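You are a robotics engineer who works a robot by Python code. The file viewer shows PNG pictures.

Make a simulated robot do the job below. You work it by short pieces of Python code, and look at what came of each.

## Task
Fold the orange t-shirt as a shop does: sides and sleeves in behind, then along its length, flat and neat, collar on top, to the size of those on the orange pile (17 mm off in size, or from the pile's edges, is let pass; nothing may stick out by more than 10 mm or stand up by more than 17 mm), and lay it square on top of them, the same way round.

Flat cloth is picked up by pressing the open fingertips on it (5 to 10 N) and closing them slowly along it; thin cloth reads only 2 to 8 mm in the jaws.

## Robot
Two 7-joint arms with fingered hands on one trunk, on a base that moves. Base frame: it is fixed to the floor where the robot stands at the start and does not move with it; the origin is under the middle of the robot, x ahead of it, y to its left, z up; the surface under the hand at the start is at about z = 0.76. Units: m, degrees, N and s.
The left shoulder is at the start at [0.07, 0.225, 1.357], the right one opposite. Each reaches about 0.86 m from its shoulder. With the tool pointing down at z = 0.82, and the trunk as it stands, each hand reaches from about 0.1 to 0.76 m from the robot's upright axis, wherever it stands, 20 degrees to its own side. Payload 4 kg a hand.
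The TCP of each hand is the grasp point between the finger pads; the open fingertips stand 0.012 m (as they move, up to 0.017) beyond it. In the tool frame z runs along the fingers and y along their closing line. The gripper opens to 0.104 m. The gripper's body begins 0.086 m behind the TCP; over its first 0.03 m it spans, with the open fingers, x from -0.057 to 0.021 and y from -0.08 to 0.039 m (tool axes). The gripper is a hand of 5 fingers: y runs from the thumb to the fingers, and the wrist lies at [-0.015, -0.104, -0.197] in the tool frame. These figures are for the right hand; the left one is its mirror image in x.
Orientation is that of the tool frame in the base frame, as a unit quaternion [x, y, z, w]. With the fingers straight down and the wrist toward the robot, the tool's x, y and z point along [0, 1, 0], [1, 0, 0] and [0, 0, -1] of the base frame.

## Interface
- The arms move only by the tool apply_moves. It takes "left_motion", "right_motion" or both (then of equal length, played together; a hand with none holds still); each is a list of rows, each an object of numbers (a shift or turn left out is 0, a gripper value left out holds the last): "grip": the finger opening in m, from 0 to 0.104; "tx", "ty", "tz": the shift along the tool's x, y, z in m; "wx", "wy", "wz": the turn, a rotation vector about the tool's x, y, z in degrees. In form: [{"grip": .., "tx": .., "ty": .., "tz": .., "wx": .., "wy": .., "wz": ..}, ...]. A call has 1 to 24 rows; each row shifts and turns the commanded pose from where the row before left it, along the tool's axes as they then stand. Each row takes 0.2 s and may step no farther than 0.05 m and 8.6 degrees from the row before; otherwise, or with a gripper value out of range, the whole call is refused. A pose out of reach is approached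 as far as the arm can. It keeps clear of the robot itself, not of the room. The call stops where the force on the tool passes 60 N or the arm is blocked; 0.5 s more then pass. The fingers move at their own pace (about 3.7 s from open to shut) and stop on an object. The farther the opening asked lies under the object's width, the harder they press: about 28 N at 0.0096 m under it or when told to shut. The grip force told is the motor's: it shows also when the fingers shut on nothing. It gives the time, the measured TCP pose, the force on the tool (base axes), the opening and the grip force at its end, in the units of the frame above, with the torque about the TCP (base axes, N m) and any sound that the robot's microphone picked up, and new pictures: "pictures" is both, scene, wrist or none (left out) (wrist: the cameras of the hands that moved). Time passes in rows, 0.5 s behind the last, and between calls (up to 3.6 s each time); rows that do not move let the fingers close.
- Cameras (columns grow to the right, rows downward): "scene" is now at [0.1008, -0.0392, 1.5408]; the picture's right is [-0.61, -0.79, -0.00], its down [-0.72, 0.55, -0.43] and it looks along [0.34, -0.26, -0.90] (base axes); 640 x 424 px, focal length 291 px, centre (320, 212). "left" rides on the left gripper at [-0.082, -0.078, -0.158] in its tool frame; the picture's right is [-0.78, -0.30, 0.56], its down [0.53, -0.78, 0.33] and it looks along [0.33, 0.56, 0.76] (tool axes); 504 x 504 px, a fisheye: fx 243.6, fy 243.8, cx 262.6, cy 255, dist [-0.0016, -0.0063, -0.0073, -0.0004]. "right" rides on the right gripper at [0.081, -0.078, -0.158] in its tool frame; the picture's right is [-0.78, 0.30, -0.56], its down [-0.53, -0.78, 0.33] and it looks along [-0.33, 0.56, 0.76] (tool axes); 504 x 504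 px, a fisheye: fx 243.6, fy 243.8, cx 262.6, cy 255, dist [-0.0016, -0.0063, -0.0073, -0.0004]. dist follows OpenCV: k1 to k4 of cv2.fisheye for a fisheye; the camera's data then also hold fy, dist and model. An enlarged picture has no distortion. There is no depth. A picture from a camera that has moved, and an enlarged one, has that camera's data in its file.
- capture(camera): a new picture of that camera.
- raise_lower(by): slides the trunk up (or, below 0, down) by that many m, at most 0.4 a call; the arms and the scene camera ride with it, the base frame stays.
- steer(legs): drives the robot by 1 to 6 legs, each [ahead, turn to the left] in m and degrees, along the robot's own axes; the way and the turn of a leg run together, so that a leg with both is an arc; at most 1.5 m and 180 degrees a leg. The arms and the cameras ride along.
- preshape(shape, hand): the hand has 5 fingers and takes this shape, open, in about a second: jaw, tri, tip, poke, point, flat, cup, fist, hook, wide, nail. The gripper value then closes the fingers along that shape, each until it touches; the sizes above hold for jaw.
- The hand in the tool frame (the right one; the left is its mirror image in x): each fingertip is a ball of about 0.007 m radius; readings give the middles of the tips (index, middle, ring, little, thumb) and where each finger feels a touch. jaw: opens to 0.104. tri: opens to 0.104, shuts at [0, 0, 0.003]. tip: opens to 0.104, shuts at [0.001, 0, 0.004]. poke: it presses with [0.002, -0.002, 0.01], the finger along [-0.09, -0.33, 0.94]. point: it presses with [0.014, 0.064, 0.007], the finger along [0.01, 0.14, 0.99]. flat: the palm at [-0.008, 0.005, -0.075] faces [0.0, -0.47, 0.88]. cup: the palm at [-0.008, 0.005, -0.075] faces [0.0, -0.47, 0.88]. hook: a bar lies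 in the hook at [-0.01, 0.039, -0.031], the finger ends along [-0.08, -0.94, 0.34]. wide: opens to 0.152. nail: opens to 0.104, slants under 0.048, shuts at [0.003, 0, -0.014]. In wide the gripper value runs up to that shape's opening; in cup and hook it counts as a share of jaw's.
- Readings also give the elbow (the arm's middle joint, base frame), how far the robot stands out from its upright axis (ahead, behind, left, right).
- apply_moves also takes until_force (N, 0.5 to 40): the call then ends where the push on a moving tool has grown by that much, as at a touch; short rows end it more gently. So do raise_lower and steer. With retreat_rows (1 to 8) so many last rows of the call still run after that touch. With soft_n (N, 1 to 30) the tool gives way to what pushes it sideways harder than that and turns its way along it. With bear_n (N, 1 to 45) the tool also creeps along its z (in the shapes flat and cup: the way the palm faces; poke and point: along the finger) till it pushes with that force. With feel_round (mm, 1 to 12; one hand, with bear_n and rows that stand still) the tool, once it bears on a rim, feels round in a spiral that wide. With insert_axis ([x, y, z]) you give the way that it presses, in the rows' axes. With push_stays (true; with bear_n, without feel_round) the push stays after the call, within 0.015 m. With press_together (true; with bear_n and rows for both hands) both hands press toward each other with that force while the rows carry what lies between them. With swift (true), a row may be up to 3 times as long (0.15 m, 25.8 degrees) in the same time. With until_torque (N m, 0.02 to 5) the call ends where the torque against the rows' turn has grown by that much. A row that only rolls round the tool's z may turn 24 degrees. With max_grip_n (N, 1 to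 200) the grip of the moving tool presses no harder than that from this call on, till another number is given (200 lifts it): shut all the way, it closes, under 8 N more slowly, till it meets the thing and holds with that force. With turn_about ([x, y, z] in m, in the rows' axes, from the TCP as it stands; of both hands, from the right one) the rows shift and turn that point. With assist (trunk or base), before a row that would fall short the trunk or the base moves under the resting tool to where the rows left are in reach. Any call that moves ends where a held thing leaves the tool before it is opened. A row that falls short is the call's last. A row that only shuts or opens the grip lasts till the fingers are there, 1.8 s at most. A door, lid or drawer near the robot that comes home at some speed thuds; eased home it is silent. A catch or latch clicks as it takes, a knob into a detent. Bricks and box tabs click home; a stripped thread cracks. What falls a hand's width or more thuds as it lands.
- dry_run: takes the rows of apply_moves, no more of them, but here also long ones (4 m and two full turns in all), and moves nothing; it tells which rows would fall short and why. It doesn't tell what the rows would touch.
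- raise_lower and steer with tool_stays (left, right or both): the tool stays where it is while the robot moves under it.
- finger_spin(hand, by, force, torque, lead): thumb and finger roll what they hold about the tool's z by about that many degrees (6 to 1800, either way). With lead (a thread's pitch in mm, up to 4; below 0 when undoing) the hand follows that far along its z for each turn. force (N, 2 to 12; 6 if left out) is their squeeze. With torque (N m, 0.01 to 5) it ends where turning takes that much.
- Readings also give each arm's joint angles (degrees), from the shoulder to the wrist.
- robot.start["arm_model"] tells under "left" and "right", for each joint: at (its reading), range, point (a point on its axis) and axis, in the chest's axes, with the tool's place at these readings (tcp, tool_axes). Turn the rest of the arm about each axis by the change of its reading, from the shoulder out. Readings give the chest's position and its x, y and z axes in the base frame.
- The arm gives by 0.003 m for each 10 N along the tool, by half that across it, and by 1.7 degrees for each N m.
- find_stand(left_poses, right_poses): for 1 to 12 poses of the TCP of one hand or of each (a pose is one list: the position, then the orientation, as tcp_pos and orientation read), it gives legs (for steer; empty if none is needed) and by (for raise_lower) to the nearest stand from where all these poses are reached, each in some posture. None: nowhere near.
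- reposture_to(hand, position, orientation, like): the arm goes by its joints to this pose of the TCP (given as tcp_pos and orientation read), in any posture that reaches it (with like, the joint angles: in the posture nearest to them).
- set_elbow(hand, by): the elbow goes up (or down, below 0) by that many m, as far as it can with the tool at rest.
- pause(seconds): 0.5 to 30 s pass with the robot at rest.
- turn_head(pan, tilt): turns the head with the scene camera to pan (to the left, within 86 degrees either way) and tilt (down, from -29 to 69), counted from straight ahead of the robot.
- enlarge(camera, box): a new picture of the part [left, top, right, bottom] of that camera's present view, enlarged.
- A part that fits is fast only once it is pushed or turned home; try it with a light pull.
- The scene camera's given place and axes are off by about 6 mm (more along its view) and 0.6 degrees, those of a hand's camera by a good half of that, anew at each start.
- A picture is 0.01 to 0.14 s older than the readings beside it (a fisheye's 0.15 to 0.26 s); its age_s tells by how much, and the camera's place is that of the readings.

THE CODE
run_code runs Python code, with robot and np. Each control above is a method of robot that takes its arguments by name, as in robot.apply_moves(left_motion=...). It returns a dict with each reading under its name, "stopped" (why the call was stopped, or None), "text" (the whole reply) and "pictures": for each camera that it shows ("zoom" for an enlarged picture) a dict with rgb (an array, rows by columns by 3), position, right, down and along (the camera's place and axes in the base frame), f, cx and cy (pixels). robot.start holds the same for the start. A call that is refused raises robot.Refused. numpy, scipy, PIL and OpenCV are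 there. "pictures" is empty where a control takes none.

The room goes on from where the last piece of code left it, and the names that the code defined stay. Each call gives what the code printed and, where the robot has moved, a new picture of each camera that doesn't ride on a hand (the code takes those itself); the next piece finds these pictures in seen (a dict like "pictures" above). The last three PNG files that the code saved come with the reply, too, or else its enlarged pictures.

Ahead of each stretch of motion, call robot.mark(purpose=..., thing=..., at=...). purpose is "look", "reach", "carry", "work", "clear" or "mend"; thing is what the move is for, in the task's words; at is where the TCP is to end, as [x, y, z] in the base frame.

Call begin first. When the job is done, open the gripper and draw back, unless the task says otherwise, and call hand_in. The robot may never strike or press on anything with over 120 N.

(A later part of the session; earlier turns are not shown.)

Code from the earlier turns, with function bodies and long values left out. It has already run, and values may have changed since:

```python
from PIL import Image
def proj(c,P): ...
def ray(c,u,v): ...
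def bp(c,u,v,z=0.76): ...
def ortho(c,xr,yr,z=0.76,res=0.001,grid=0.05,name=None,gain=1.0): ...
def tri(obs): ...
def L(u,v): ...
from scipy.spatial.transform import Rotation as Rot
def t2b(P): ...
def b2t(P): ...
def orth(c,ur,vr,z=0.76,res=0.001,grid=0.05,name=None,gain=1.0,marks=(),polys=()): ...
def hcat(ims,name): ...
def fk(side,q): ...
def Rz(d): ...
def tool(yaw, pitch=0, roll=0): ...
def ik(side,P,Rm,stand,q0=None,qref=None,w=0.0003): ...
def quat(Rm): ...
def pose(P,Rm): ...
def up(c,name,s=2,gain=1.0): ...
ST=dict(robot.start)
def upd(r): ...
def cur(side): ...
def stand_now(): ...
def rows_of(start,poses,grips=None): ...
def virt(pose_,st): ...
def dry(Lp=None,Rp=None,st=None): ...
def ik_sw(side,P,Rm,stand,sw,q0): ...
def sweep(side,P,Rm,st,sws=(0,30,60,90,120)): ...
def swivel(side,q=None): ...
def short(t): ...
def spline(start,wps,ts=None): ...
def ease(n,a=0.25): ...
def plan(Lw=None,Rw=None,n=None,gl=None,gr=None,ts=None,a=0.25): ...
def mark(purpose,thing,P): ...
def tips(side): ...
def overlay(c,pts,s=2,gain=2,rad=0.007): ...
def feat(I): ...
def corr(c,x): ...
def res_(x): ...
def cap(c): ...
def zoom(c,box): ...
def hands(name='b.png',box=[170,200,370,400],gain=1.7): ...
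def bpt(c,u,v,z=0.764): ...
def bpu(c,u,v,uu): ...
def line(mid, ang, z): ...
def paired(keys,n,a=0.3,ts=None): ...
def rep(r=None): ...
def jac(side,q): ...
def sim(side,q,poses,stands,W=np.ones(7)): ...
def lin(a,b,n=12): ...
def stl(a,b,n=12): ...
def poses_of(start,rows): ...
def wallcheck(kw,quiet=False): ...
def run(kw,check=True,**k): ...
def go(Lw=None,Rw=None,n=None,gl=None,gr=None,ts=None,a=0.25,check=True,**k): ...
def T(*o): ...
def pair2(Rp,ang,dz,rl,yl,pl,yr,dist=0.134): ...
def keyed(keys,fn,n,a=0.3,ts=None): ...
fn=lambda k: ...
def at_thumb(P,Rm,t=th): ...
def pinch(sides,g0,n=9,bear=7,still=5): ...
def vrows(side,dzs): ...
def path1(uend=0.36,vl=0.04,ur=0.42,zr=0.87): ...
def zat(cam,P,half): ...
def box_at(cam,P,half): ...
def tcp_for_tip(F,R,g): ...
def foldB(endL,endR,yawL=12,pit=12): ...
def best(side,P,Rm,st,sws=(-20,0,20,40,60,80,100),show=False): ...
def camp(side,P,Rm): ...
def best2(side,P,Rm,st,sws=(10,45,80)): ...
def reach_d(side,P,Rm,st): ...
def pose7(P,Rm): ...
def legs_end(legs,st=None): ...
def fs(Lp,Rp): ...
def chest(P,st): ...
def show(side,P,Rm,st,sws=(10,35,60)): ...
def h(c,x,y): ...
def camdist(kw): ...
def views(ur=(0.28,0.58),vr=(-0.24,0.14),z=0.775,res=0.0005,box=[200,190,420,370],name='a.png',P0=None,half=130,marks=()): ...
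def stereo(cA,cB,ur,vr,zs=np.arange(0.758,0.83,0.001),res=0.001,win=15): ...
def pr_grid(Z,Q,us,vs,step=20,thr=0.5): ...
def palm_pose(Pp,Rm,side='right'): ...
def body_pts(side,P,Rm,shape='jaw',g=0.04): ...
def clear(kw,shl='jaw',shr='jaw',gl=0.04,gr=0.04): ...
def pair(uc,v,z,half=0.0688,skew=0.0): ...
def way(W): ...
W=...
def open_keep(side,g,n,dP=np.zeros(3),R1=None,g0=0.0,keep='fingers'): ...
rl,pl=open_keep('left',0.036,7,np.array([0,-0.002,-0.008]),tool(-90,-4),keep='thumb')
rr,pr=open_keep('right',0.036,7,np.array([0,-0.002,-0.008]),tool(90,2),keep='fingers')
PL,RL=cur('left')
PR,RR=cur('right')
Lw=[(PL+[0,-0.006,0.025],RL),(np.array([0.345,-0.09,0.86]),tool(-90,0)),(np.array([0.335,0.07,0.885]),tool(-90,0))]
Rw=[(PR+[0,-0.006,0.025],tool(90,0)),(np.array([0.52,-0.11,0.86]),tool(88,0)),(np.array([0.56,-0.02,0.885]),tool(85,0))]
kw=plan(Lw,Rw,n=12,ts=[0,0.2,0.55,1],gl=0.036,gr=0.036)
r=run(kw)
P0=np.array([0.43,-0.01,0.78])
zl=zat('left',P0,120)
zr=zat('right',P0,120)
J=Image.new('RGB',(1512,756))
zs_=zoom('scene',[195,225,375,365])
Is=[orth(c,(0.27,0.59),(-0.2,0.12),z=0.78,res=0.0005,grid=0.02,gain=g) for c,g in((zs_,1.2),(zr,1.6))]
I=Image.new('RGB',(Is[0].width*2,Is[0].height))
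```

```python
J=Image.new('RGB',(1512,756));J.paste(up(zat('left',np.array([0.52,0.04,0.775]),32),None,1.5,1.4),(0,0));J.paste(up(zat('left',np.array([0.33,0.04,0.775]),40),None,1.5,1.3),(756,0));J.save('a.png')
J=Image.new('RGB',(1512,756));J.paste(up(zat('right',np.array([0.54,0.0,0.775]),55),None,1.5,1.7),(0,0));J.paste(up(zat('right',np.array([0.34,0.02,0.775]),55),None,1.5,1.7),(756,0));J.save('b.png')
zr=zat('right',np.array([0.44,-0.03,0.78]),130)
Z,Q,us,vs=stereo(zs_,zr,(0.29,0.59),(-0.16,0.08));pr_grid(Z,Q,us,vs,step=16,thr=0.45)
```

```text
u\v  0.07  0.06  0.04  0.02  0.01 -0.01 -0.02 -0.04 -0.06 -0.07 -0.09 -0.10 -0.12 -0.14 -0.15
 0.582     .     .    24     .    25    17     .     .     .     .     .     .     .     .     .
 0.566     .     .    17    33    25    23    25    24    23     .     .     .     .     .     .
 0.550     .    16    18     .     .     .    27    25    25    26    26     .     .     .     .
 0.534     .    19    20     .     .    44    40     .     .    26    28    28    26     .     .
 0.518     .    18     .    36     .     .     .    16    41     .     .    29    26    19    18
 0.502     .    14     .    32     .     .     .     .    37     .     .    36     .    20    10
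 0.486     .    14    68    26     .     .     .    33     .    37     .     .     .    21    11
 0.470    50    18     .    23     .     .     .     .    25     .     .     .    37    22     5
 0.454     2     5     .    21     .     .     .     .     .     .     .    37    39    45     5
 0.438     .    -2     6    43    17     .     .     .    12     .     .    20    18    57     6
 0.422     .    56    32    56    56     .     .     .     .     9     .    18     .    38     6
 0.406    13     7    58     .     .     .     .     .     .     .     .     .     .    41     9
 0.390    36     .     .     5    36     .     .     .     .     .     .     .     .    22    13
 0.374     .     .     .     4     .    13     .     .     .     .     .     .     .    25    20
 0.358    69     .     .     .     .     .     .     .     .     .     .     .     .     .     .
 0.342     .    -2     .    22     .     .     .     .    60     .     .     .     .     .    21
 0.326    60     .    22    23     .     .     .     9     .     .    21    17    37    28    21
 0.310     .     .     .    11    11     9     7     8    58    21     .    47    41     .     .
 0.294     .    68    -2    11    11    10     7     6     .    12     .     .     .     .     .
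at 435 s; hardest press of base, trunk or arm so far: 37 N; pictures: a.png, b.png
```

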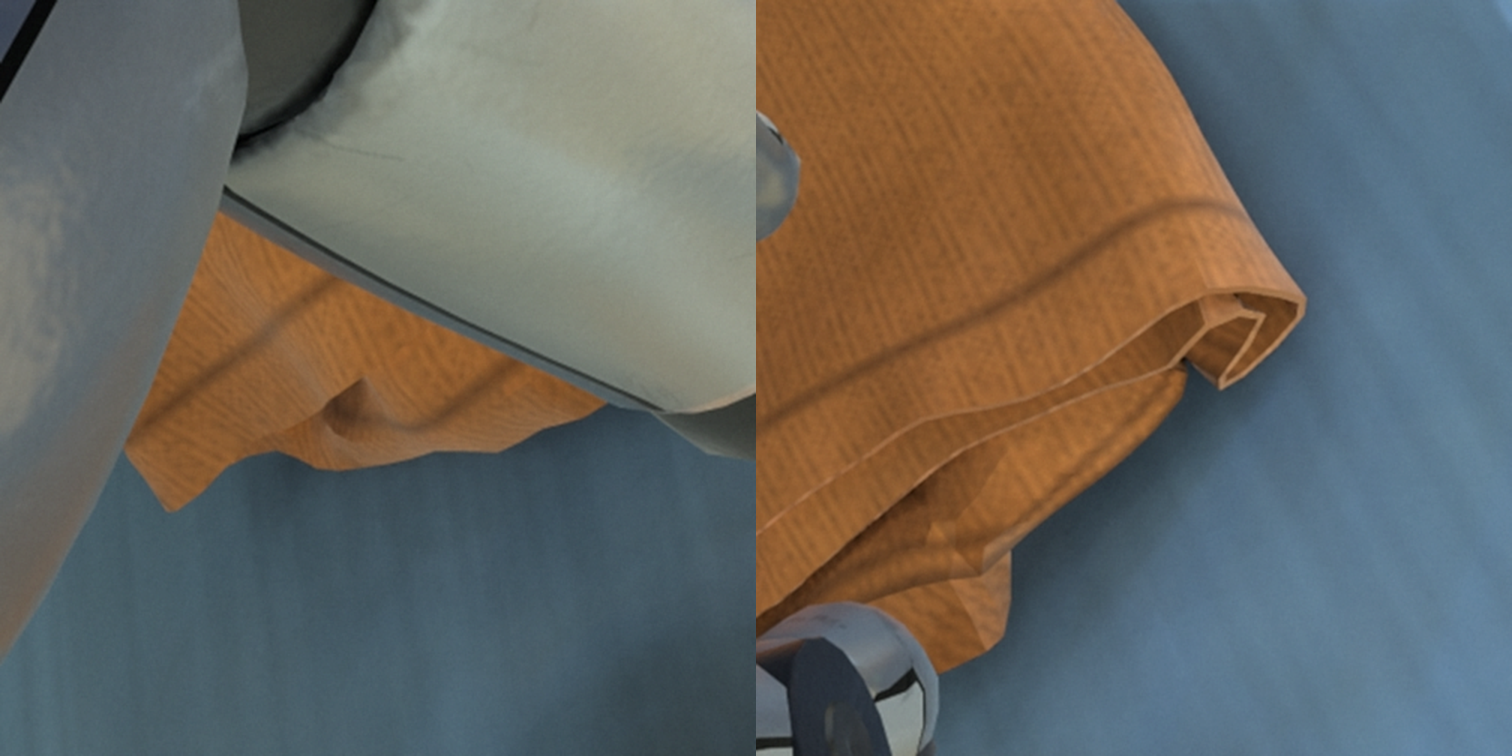

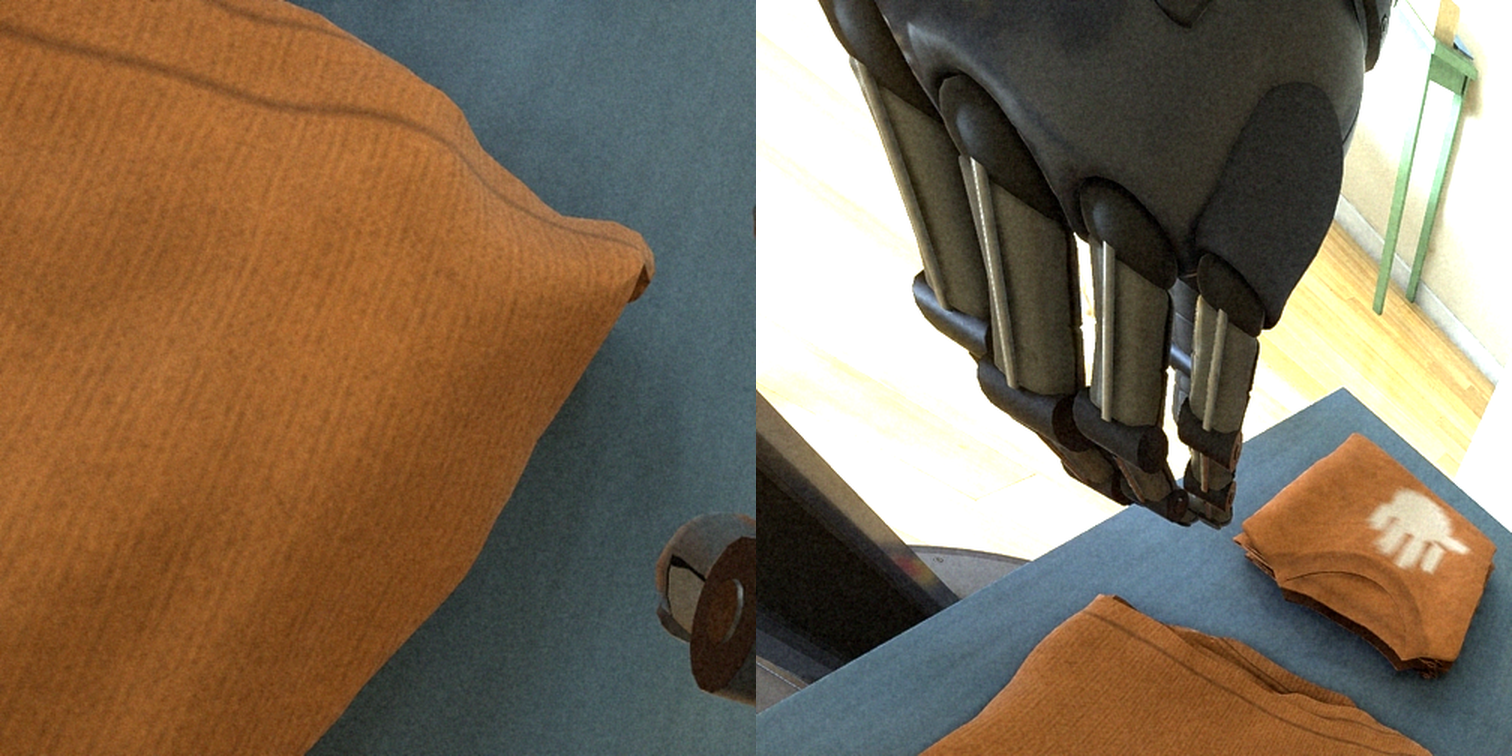

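```python
RLo=tool(-90,4);RRo=tool(84,-4,-10)
PLo=np.array([0.322,0.029,0.783]);PRo=np.array([0.553,0.029,0.785])
Lw=[(np.array([0.325,0.036,0.84]),RLo),(PLo+[0,0,0.025],RLo),(PLo,RLo)]
Rw=[(np.array([0.555,0.02,0.842]),RRo),(PRo+[0,0,0.025],RRo),(PRo,RRo)]
kw=plan(Lw,Rw,n=10,ts=[0,0.45,0.75,1],gl=0.04,gr=0.04);print(robot.dry_run(**kw)['text'][:500]);print(wallcheck(kw));print(clear(kw))
print(reach_d('right',PRo,RRo,stand_now()))
for v,z,yw,pt in((-0.15,0.92,80,-12),(-0.26,0.87,75,-18),(-0.32,0.80,70,-20)):
    show('right',[0.553,v,z],tool(yw,pt,-12),stand_now(),(30,55,80))
show('left',[0.322,-0.32,0.80],tool(-90,0),stand_now(),(55,80))
```

```text
every row is in reach
left fingertips at the last pose, as now bent (base frame): [[0.299, -0.105, 0.781], [0.315, -0.111, 0.781], [0.33, -0.116, 0.785], [0.344, -0.123, 0.797], [0.323, -0.059, 0.778]]
right fingertips at the last pose, as now bent (base frame): [[0.536, -0.137, 0.779], [0.551, -0.144, 0.782], [0.564, -0.15, 0.788], [0.578, -0.153, 0.803], [0.519, -0.185, 0.784]]
  pred elbow min v -0.264 z 1.096, wrist min v -0.119 [ 56.  -1. -85.  48.  87. -45. -65.]
True
[0.142 0.124 0.098 0.081 0.074 0.07  0.069 0.069 0.069 0.069]
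0.6016815031685881
right [ 0.553 -0.15   0.92 ] [ -0.     0.06 -15.12   1.28] d 0.529 wrist [ 0.52 -0.21  1.13] in chest [ 0.57 -0.13 -0.14]
     30 [ 44.  10. -33.  76.  49. -88. -67.] e 0.000 [ 0.23 -0.28  1.05] [ 0.31 -0.27 -0.23] m 27
     55 [ 54.  20. -56.  76.  67. -75. -58.] e 0.000 [ 0.24 -0.34  1.1 ] [ 0.33 -0.32 -0.17] m 40
     80 [ 69.  26. -82.  76.  85. -60. -54.] e 0.000 [ 0.25 -0.37  1.17] [ 0.36 -0.35 -0.1 ] m 49
right [ 0.553 -0.26   0.87 ] [ -0.     0.06 -15.12   1.28] d 0.556 wrist [ 0.52 -0.29  1.09] in chest [ 0.59 -0.21 -0.19]
     30 [ 42.  14. -27.  67.  44. -85. -76.] e 0.000 [ 0.21 -0.3   1.05] [ 0.3  -0.3  -0.23] m 30
     55 [ 51.  24. -52.  67.  63. -74. -68.] e 0.000 [ 0.21 -0.35  1.09] [ 0.32 -0.35 -0.18] m 41
     80 [ 64.  30. -79.  67.  82. -60. -63.] e 0.000 [ 0.23 -0.38  1.15] [ 0.34 -0.37 -0.12] m 53
right [ 0.553 -0.32   0.8  ] [ -0.     0.06 -15.12   1.28] d 0.595 wrist [ 0.52 -0.34  1.02] in chest [ 0.61 -0.25 -0.26]
     30 [ 42.  14. -25.  51.  42. -74. -84.] e 0.000 [ 0.21 -0.3   1.05] [ 0.3  -0.3  -0.23] m 37
     55 [ 49.  22. -50.  51.  62. -66. -76.] e 0.000 [ 0.21 -0.34  1.08] [ 0.31 -0.34 -0.19] m 45
     80 [ 59.  27. -77.  51.  82. -55. -72.] e 0.000 [ 0.23 -0.37  1.12] [ 0.33 -0.36 -0.15] m 49
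left [ 0.322 -0.32   0.8  ] [ -0.     0.06 -15.12   1.28] d 0.593 wrist [ 0.34 -0.22  1.  ] in chest [ 0.4  -0.18 -0.28]
     55 [ 48. -18. -86.  52.  49. -42.  -3.] e 0.000 [0.31 0.09 1.07] [ 0.3   0.1  -0.21] m 5
     80 [  59.  -19. -105.   52.   63.  -33.    8.] e 0.000 [0.34 0.07 1.11] [ 0.33  0.1  -0.16] m 4
at 435 s; hardest press of base, trunk or arm so far: 37 N; pictures: scene
```

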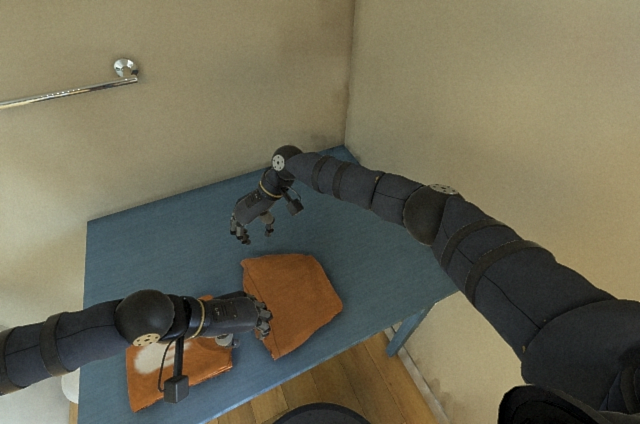

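```python
mark('mend','hem of the orange t-shirt, to open the length fold',PRo)
r=run(kw)
def both(P1,P2,half=60,name='a.png',c1='left',c2='right'):
    J=Image.new('RGB',(1512,756));J.paste(up(zat(c1,P1,half),None,1.5,1.35),(0,0));J.paste(up(zat(c2,P2,half),None,1.5,1.6),(756,0));J.save(name)
both(PLo,PRo,70)
up(zat('right',np.array([0.40,0.03,0.78]),90),'b.png',2,1.5)
print(np.round(tips('left'),3));print(np.round(tips('right'),3))
```

```text
pred elbow min v -0.264 z 1.096, wrist min v -0.119 [ 56.  -1. -85.  48.  87. -45. -65.]
t 437.4 stopped: None stand [ -0.001   0.064 -15.108   1.276]
  l [0.3227 0.0288 0.7826] yaw -90.1 tilt 3.9 w 0.0395 gf 0.1 F [0.8 2.  1.3] elb [0.323 0.438 1.078] q [ 36.  45. -88. 113.  39. -32.  -0.]
  r [0.5527 0.0295 0.7855] yaw 84.0 tilt 10.3 w 0.0395 gf 0.0 F [ 0.3 -0.8  2. ] elb [ 0.281 -0.219  1.096] q [ 57.  -1. -85.  48.  87. -45. -65.]
  !! hardest press of base, trunk or arm so far: 37 N
[[ 0.317  0.002  0.781]
 [ 0.333  0.001  0.781]
 [ 0.349  0.002  0.784]
 [ 0.366 -0.     0.796]
 [ 0.323  0.056  0.777]]
[[0.55  0.056 0.778]
 [0.567 0.055 0.782]
 [0.582 0.054 0.788]
 [0.597 0.055 0.802]
 [0.55  0.001 0.785]]
at 437 s; hardest press of base, trunk or arm so far: 37 N; pictures: scene, a.png, b.png
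```

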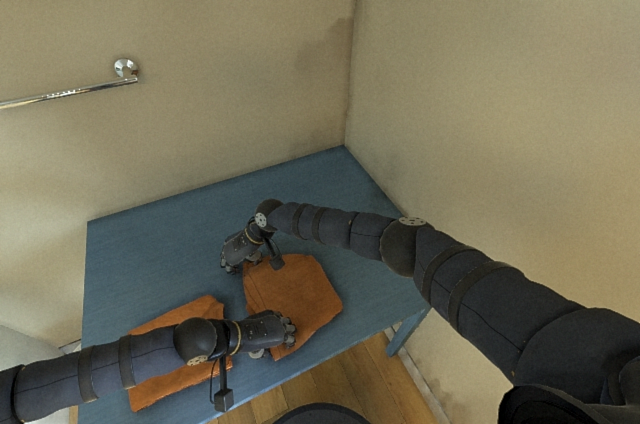

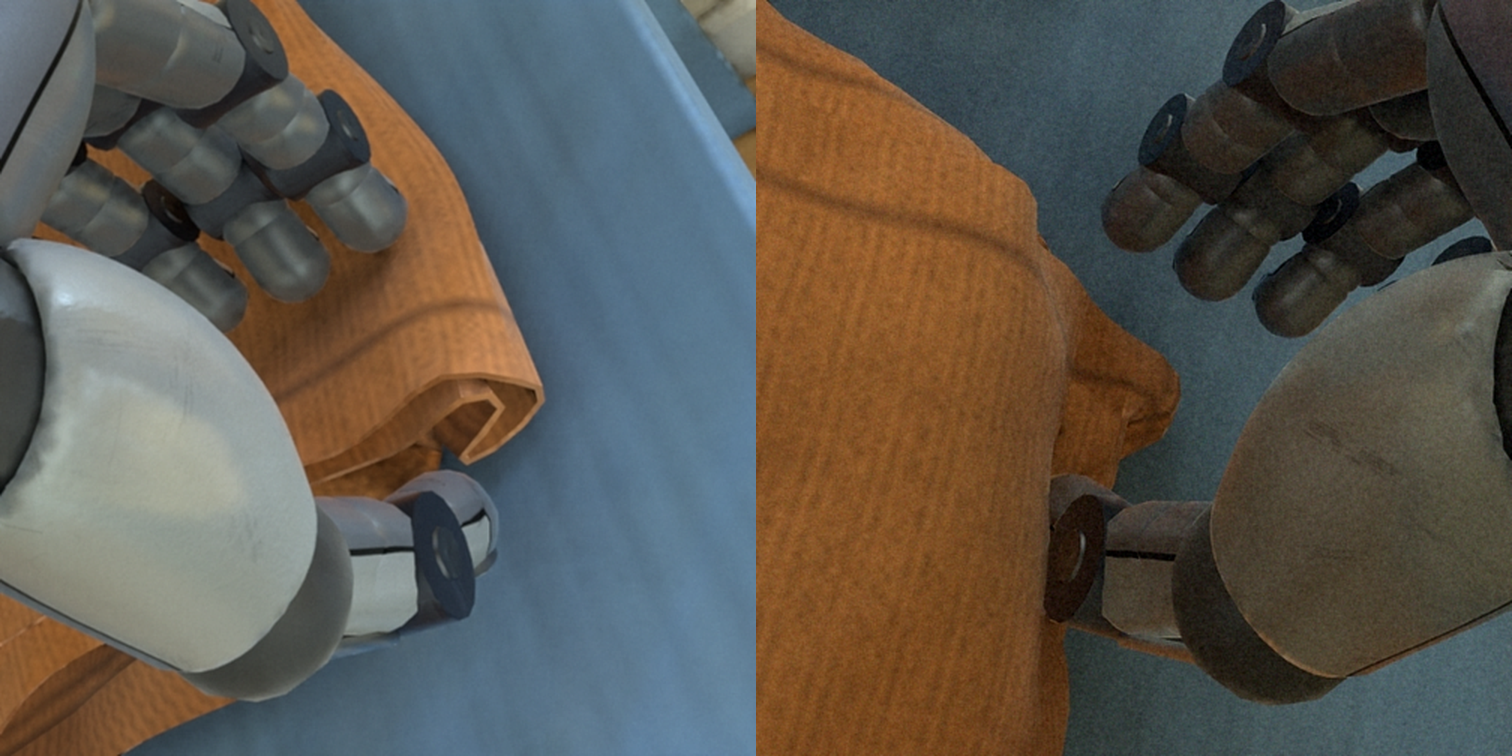

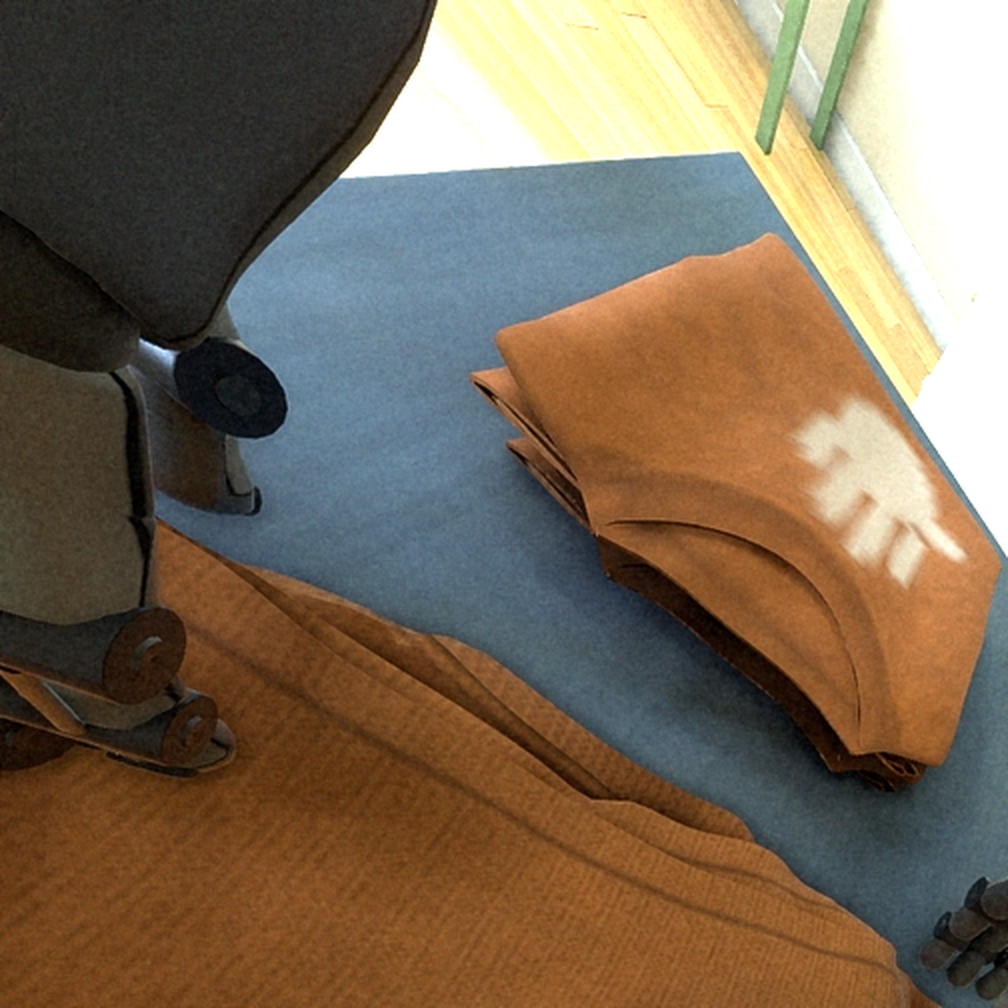

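```python
n=9;gs=[float(g) for g in np.linspace(0.04,0,n+1)[1:]]
def lin(side,dP,n,gs):
    P,Rm=cur(side);return rows_of(cur(side),[(P+np.array(dP)*min(1,(k+1)/3),Rm) for k in range(n)],gs)
kw=dict(left_motion=lin('left',[0,0,-0.002],n,gs)+[dict(grip=0.0)]*3,right_motion=lin('right',[0,0,-0.003],n,gs)+[dict(grip=0.0)]*3)
r=robot.apply_moves(**kw);rep(r)
both(PLo,PRo,70,'a.png')
print(ST['left_fingertips'],ST['right_fingertips'])
```

```text
t 439.1 stopped: stopped in row 6 (right hand): the held thing left the tool; the commanded pose is now the measured one stand [ -0.001   0.064 -15.108   1.276]
  l [0.323  0.0285 0.7805] yaw -90.1 tilt 3.9 w 0.014 gf 6.4 F [0.9 1.6 1.1] elb [0.323 0.437 1.077] q [ 36.  45. -88. 112.  39. -32.  -0.]
  r [0.5525 0.0293 0.7821] yaw 84.0 tilt 10.4 w 0.0137 gf 0.1 F [-0.3 -0.9  1.7] elb [ 0.281 -0.217  1.095] q [ 56.  -1. -85.  47.  87. -45. -66.]
  !! hardest press of base, trunk or arm so far: 37 N
  !! stopped in row 6 (right hand): the held thing left the tool; the commanded pose is now the measured one
[[-0.006, 0.0107, 0.0026], [0.0113, 0.0108, 0.0021], [0.0272, 0.01, 0.0008], [0.043, 0.0123, -0.0114], [-0.0008, -0.0041, -0.0011]] [[0.0046, 0.0118, 0.002], [-0.0106, 0.013, 0.0023], [-0.0279, 0.0116, 0.0001], [-0.0432, 0.0136, -0.0115], [0.0016, -0.0002, -0.0025]]
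at 439 s; hardest press of base, trunk or arm so far: 37 N; pictures: scene, a.png
```

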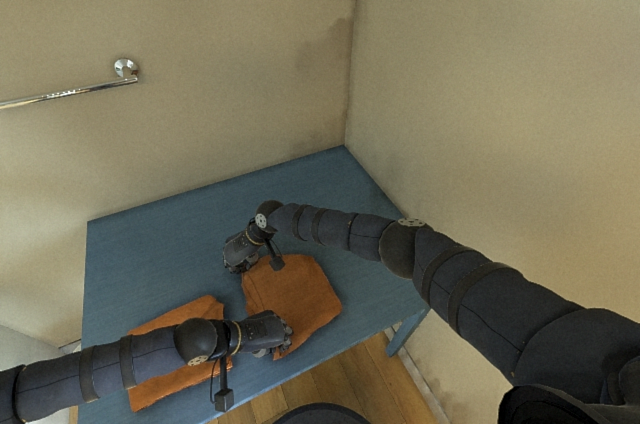

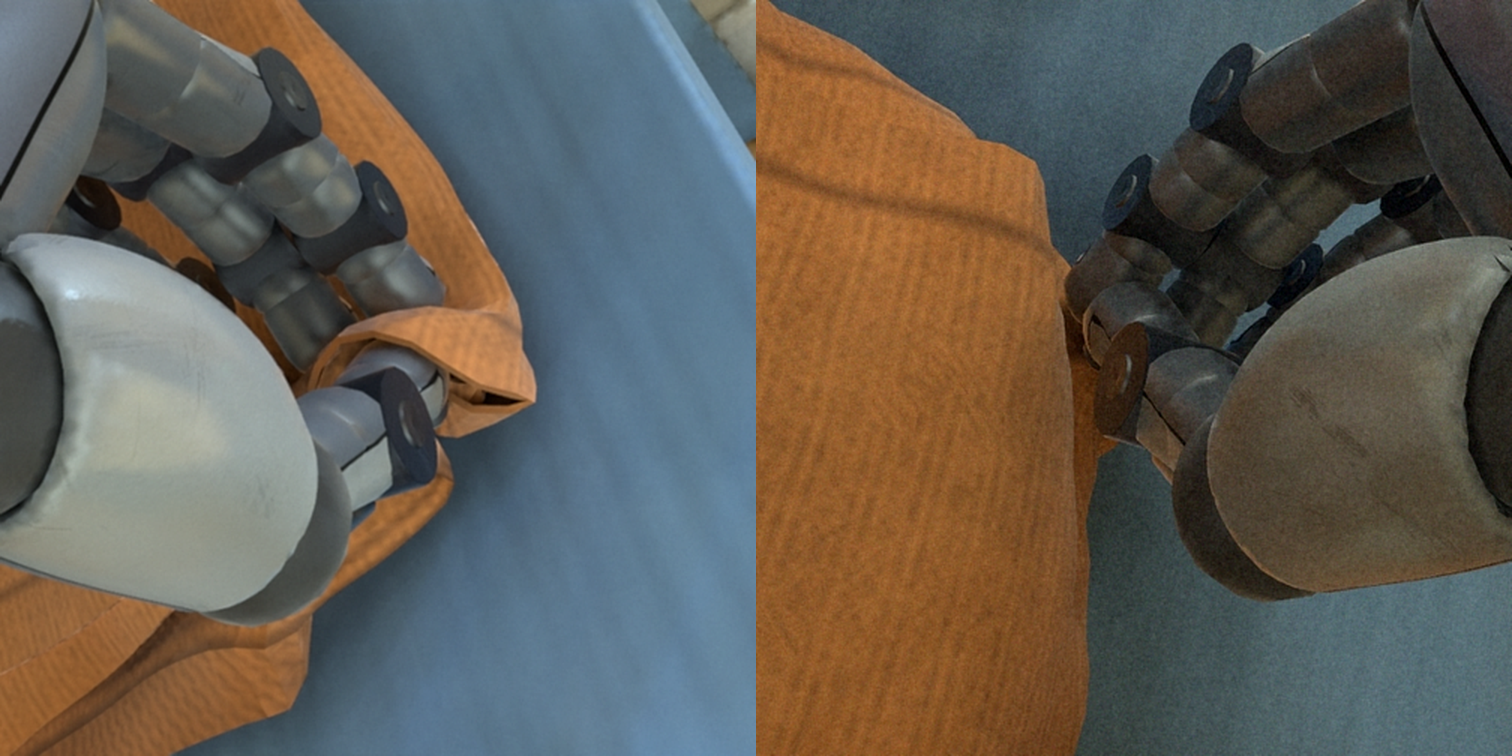

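```python
RRo=tool(84,-2,-6);PRo=np.array([0.555,0.033,0.777])
rr=rows_of(cur('right'),[(np.array([0.553,0.031,0.787]),tool(84,-3,-9)),(np.array([0.554,0.032,0.789]),tool(84,-3,-8)),(np.array([0.555,0.033,0.789]),tool(84,-2,-7)),(np.array([0.555,0.033,0.787]),RRo),(np.array([0.555,0.033,0.783]),RRo),(PRo,RRo)],[0.022,0.03,0.036,0.036,0.036,0.036])
kw=dict(left_motion=[dict(grip=0.0)]*6,right_motion=rr);r=run(kw)
both(PLo,PRo,70,'a.png')
r=pinch(['right'],0.036,n=8,bear=6,still=4)
both(PLo,PRo,70,'b.png')
```

```text
pred elbow min v -0.218 z 1.094, wrist min v -0.063 [ 56.  -5. -82.  38.  93. -48. -73.]
t 441.3 stopped: None stand [ -0.001   0.064 -15.108   1.276]
  l [0.3229 0.0286 0.7805] yaw -90.1 tilt 3.9 w 0.0022 gf 27.9 F [1.  1.5 1.1] elb [0.323 0.437 1.077] q [ 36.  45. -88. 112.  39. -32.  -0.]
  r [0.5548 0.0332 0.7766] yaw 84.1 tilt 6.5 w 0.0358 gf 0.1 F [0.4 0.6 1.6] elb [ 0.282 -0.196  1.093] q [ 55.  -5. -81.  38.  92. -48. -73.]
  !! hardest press of base, trunk or arm so far: 37 N
t 445.7 stopped: None stand [ -0.001   0.064 -15.108   1.276]
  l [0.3226 0.0287 0.7807] yaw -90.1 tilt 3.9 w 0.0017 gf 27.5 F [1.  1.4 1.2] elb [0.323 0.437 1.077] q [ 36.  45. -88. 112.  39. -32.  -0.]
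  r [0.5556 0.0337 0.7717] yaw 84.1 tilt 6.3 w 0.0025 gf 27.6 F [-1.9  0.8  6.2] elb [ 0.282 -0.188  1.092] q [ 55.  -6. -81.  35.  93. -49. -75.]
  !! hardest press of base, trunk or arm so far: 37 N
   right [[0.0114, 0.0036, 0.0019], [-0.0122, 0.0089, 0.0033], [-0.0282, 0.005, -0.0003], [-0.0432, 0.0074, -0.012], [-0.0011, 0.0046, -0.0014]]
at 446 s; hardest press of base, trunk or arm so far: 37 N; pictures: scene, a.png, b.png
```

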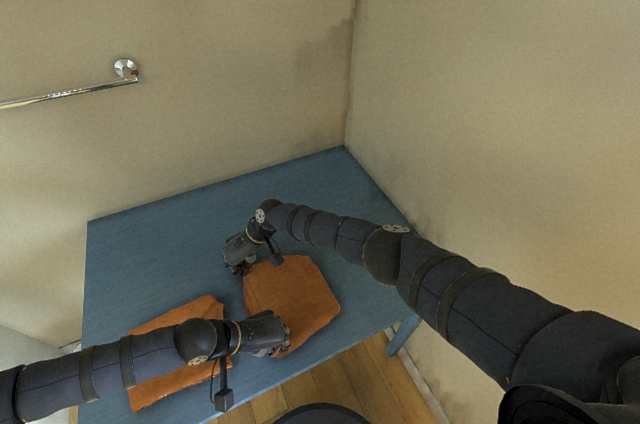

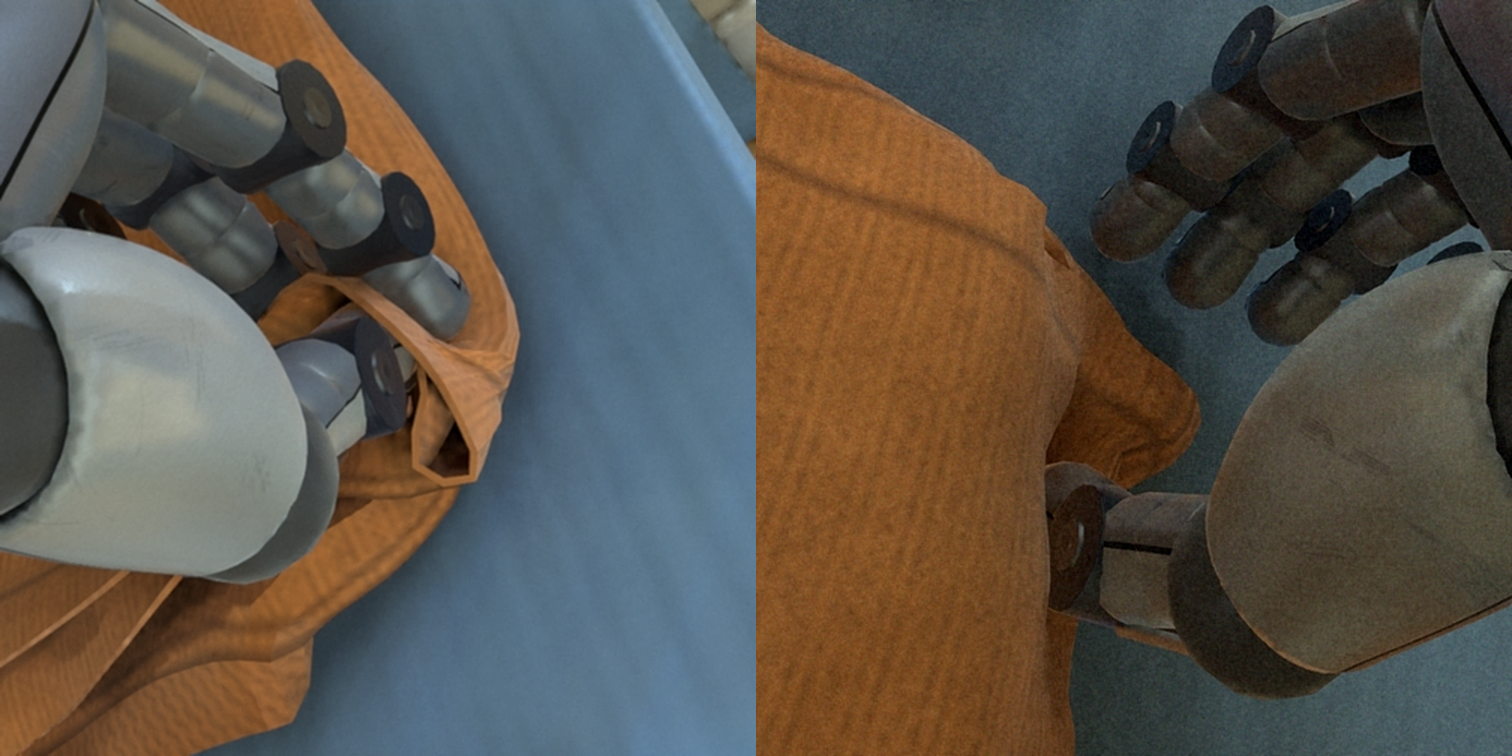

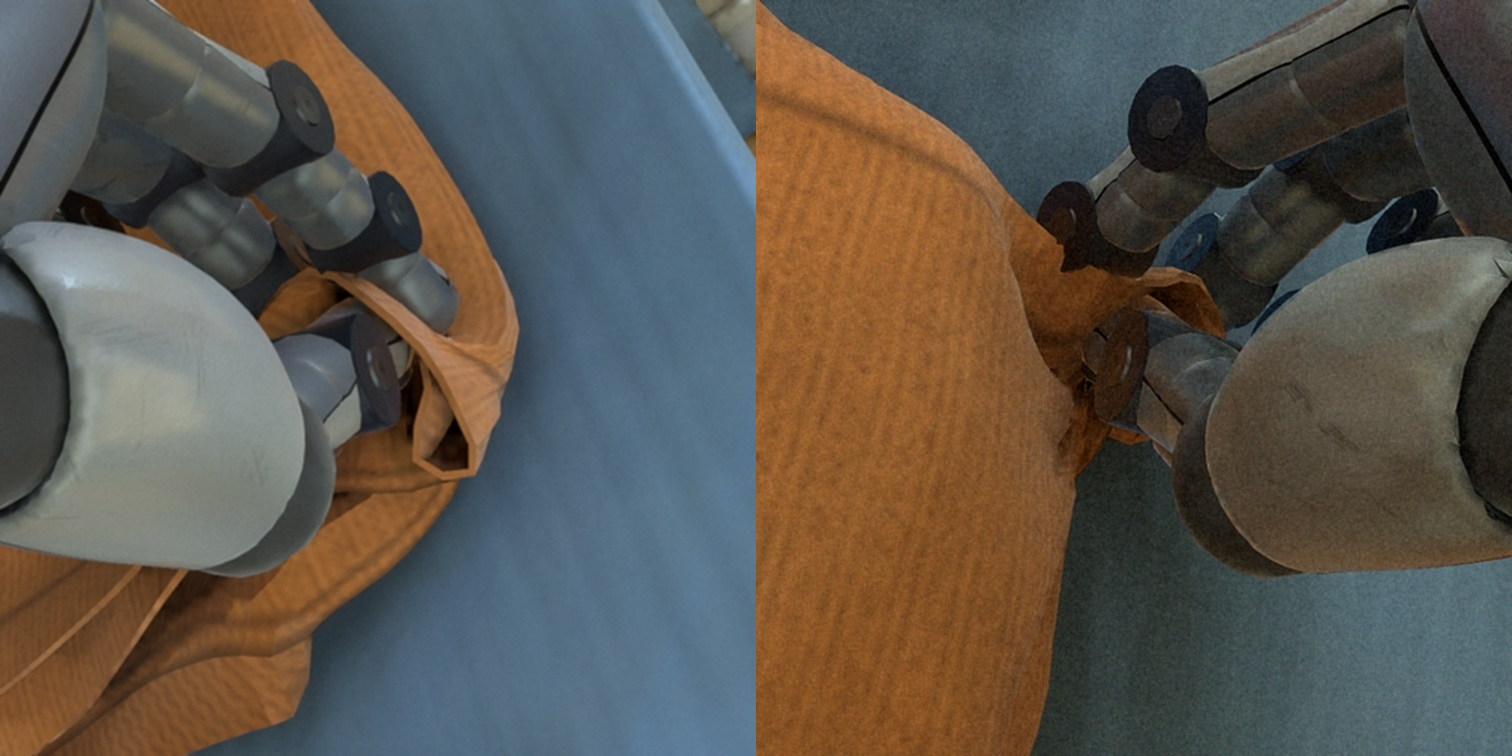

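```python
r=go([(np.array([0.322,0.026,0.815]),tool(-90,2)),(np.array([0.322,0.0,0.865]),tool(-90,0))],[(np.array([0.555,0.03,0.812]),tool(84,-3,-6)),(np.array([0.555,0.002,0.865]),tool(83,-6,-6))],n=7,gl=0.0,gr=0.0)
up(zat('left',np.array([0.43,0.0,0.79]),130),'a.png',2,1.3)
up(zoom('scene',[195,225,375,365]),'b.png',2,1.2)
```

```text
pred elbow min v -0.259 z 1.094, wrist min v -0.079 [ 64.   5. -84.  59.  88. -55. -54.]
t 448.2 stopped: None stand [ -0.001   0.064 -15.108   1.276]
  l [ 0.3226 -0.0003  0.8646] yaw -89.9 tilt 0.0 w 0.0017 gf 27.5 F [ 1.8  1.8 -0.1] elb [0.354 0.413 1.089] q [ 44.  42. -84. 123.  43. -51.   8.]
  r [0.5548 0.0007 0.8633] yaw 82.5 tilt 8.3 w 0.0 gf 12.4 F [-0.8  0.9 -1.8] elb [ 0.293 -0.262  1.134] q [ 64.   6. -84.  60.  87. -54. -54.]
  !! hardest press of base, trunk or arm so far: 37 N
at 449 s; hardest press of base, trunk or arm so far: 37 N; pictures: scene, a.png, b.png
```

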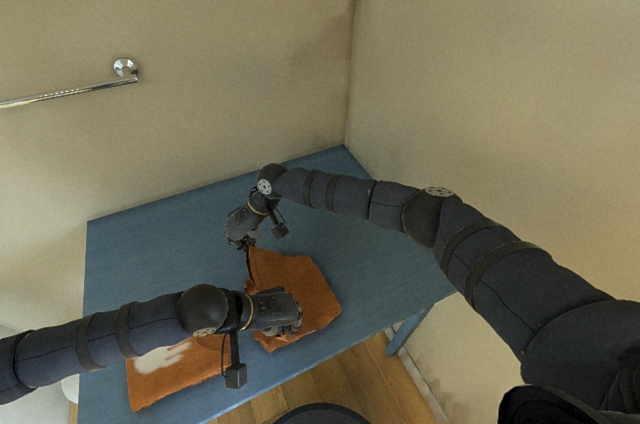

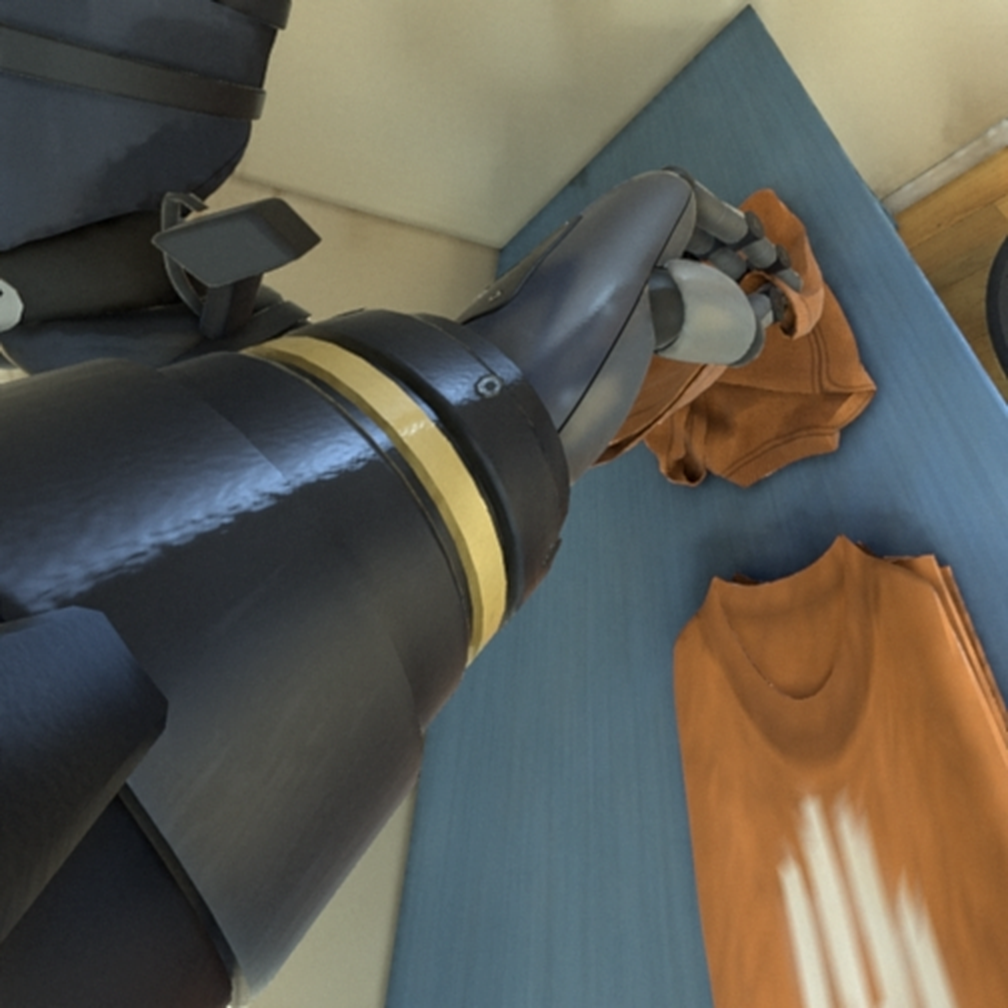

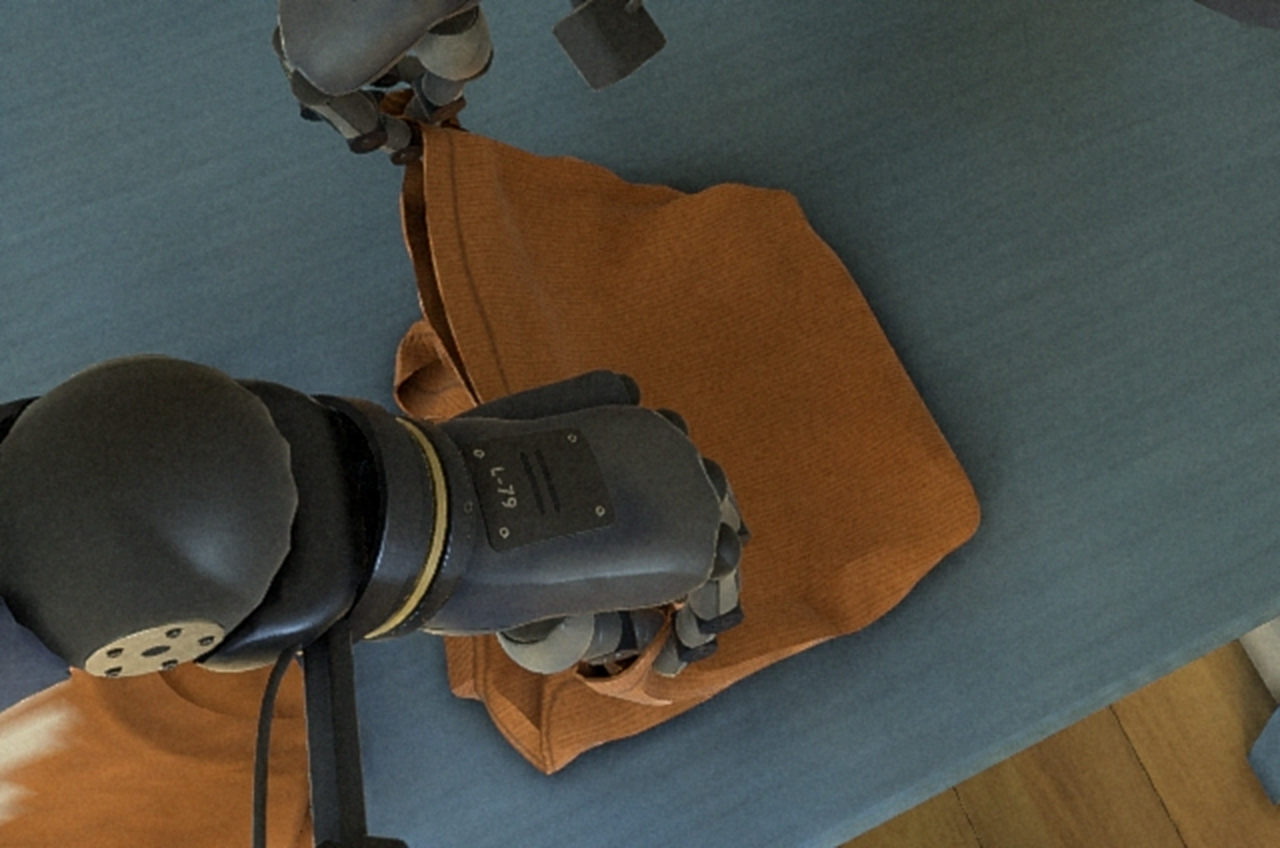

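```python
Lw=[(np.array([0.321,-0.07,0.908]),tool(-90,0)),(np.array([0.32,-0.16,0.918]),tool(-90,0)),(np.array([0.32,-0.25,0.875]),tool(-90,0)),(np.array([0.32,-0.315,0.81]),tool(-90,0)),(np.array([0.32,-0.33,0.79]),tool(-90,0))]
Rw=[(np.array([0.554,-0.07,0.908]),tool(83,-10,-4)),(np.array([0.552,-0.16,0.918]),tool(82,-15,-2)),(np.array([0.55,-0.25,0.875]),tool(80,-19,-2)),(np.array([0.549,-0.315,0.81]),tool(77,-19,-5)),(np.array([0.548,-0.33,0.79]),tool(75,-19,-7))]
kw=plan(Lw,Rw,n=18,gl=0.0,gr=0.0);print(robot.dry_run(**kw)['text'][:400]);print(wallcheck(kw));print(clear(kw,gl=0,gr=0))
ps=poses_of(cur('right'),kw['right_motion']);print(np.round([reach_d('right',*p,stand_now()) for p in ps],3))
```

```text
left hand would fall short: row 16, 17 (row 16: the arm would meet the robot's body; short by 0.016 m and 0.0 degrees; the last pose is in reach with the trunk moved by -0.4 m; with assist the robot looks for a place from which the rows are in reach)
left fingertips at the last pose, as now bent (base frame): [[0.178, -0.424, 0.788], [0.196, -0.43, 0.786], [0.212, -0.431, 0.789], [0.227, -0.437, 0
  pred elbow min v -0.359 z 1.131, wrist min v -0.361 [ 62.  23. -82.  40.  94. -58. -84.]
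True
[0.076 0.077 0.078 0.081 0.083 0.086 0.087 0.087 0.086 0.085 0.083 0.082 0.079 0.075 0.071 0.067 0.063 0.062]
[0.575 0.572 0.569 0.565 0.562 0.561 0.562 0.564 0.566 0.571 0.578 0.586 0.595 0.603 0.61  0.613 0.615 0.615]
at 452 s; hardest press of base, trunk or arm so far: 37 N; pictures: scene
```

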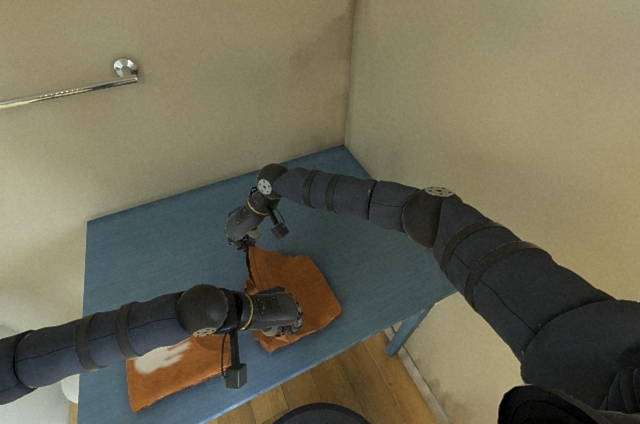

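```python
Lw=[(np.array([0.321,-0.07,0.908]),tool(-90,2)),(np.array([0.32,-0.16,0.918]),tool(-91,5)),(np.array([0.32,-0.25,0.875]),tool(-93,8)),(np.array([0.32,-0.312,0.81]),tool(-95,11)),(np.array([0.32,-0.326,0.79]),tool(-96,12))]
kw=plan(Lw,Rw,n=18,gl=0.0,gr=0.0);r=run(kw)
up(zoom('scene',[225,185,435,365]),'b.png',2,1.2)
J=Image.new('RGB',(1512,756));J.paste(up(cap('left'),None,1.5,1.2),(0,0));J.paste(up(cap('right'),None,1.5,1.3),(756,0));J.save('a.png')
```

```text
pred elbow min v -0.359 z 1.131, wrist min v -0.361 [ 62.  23. -82.  40.  94. -58. -84.]
t 460.1 stopped: None stand [ -0.001   0.064 -15.108   1.276]
  l [ 0.3193 -0.3259  0.7903] yaw -96.1 tilt 11.9 w 0.0006 gf 27.8 F [0.9 1.9 0.6] elb [0.321 0.109 1.059] q [ 46. -14. -90.  53.  63. -26. -19.]
  r [ 0.5504 -0.3302  0.7906] yaw 75.1 tilt 20.4 w 0.0 gf 12.5 F [-0.7  1.   1.1] elb [ 0.246 -0.349  1.13 ] q [ 61.  23. -80.  39.  93. -59. -85.]
  !! hardest press of base, trunk or arm so far: 37 N
at 460 s; hardest press of base, trunk or arm so far: 37 N; pictures: scene, b.png, a.png
```

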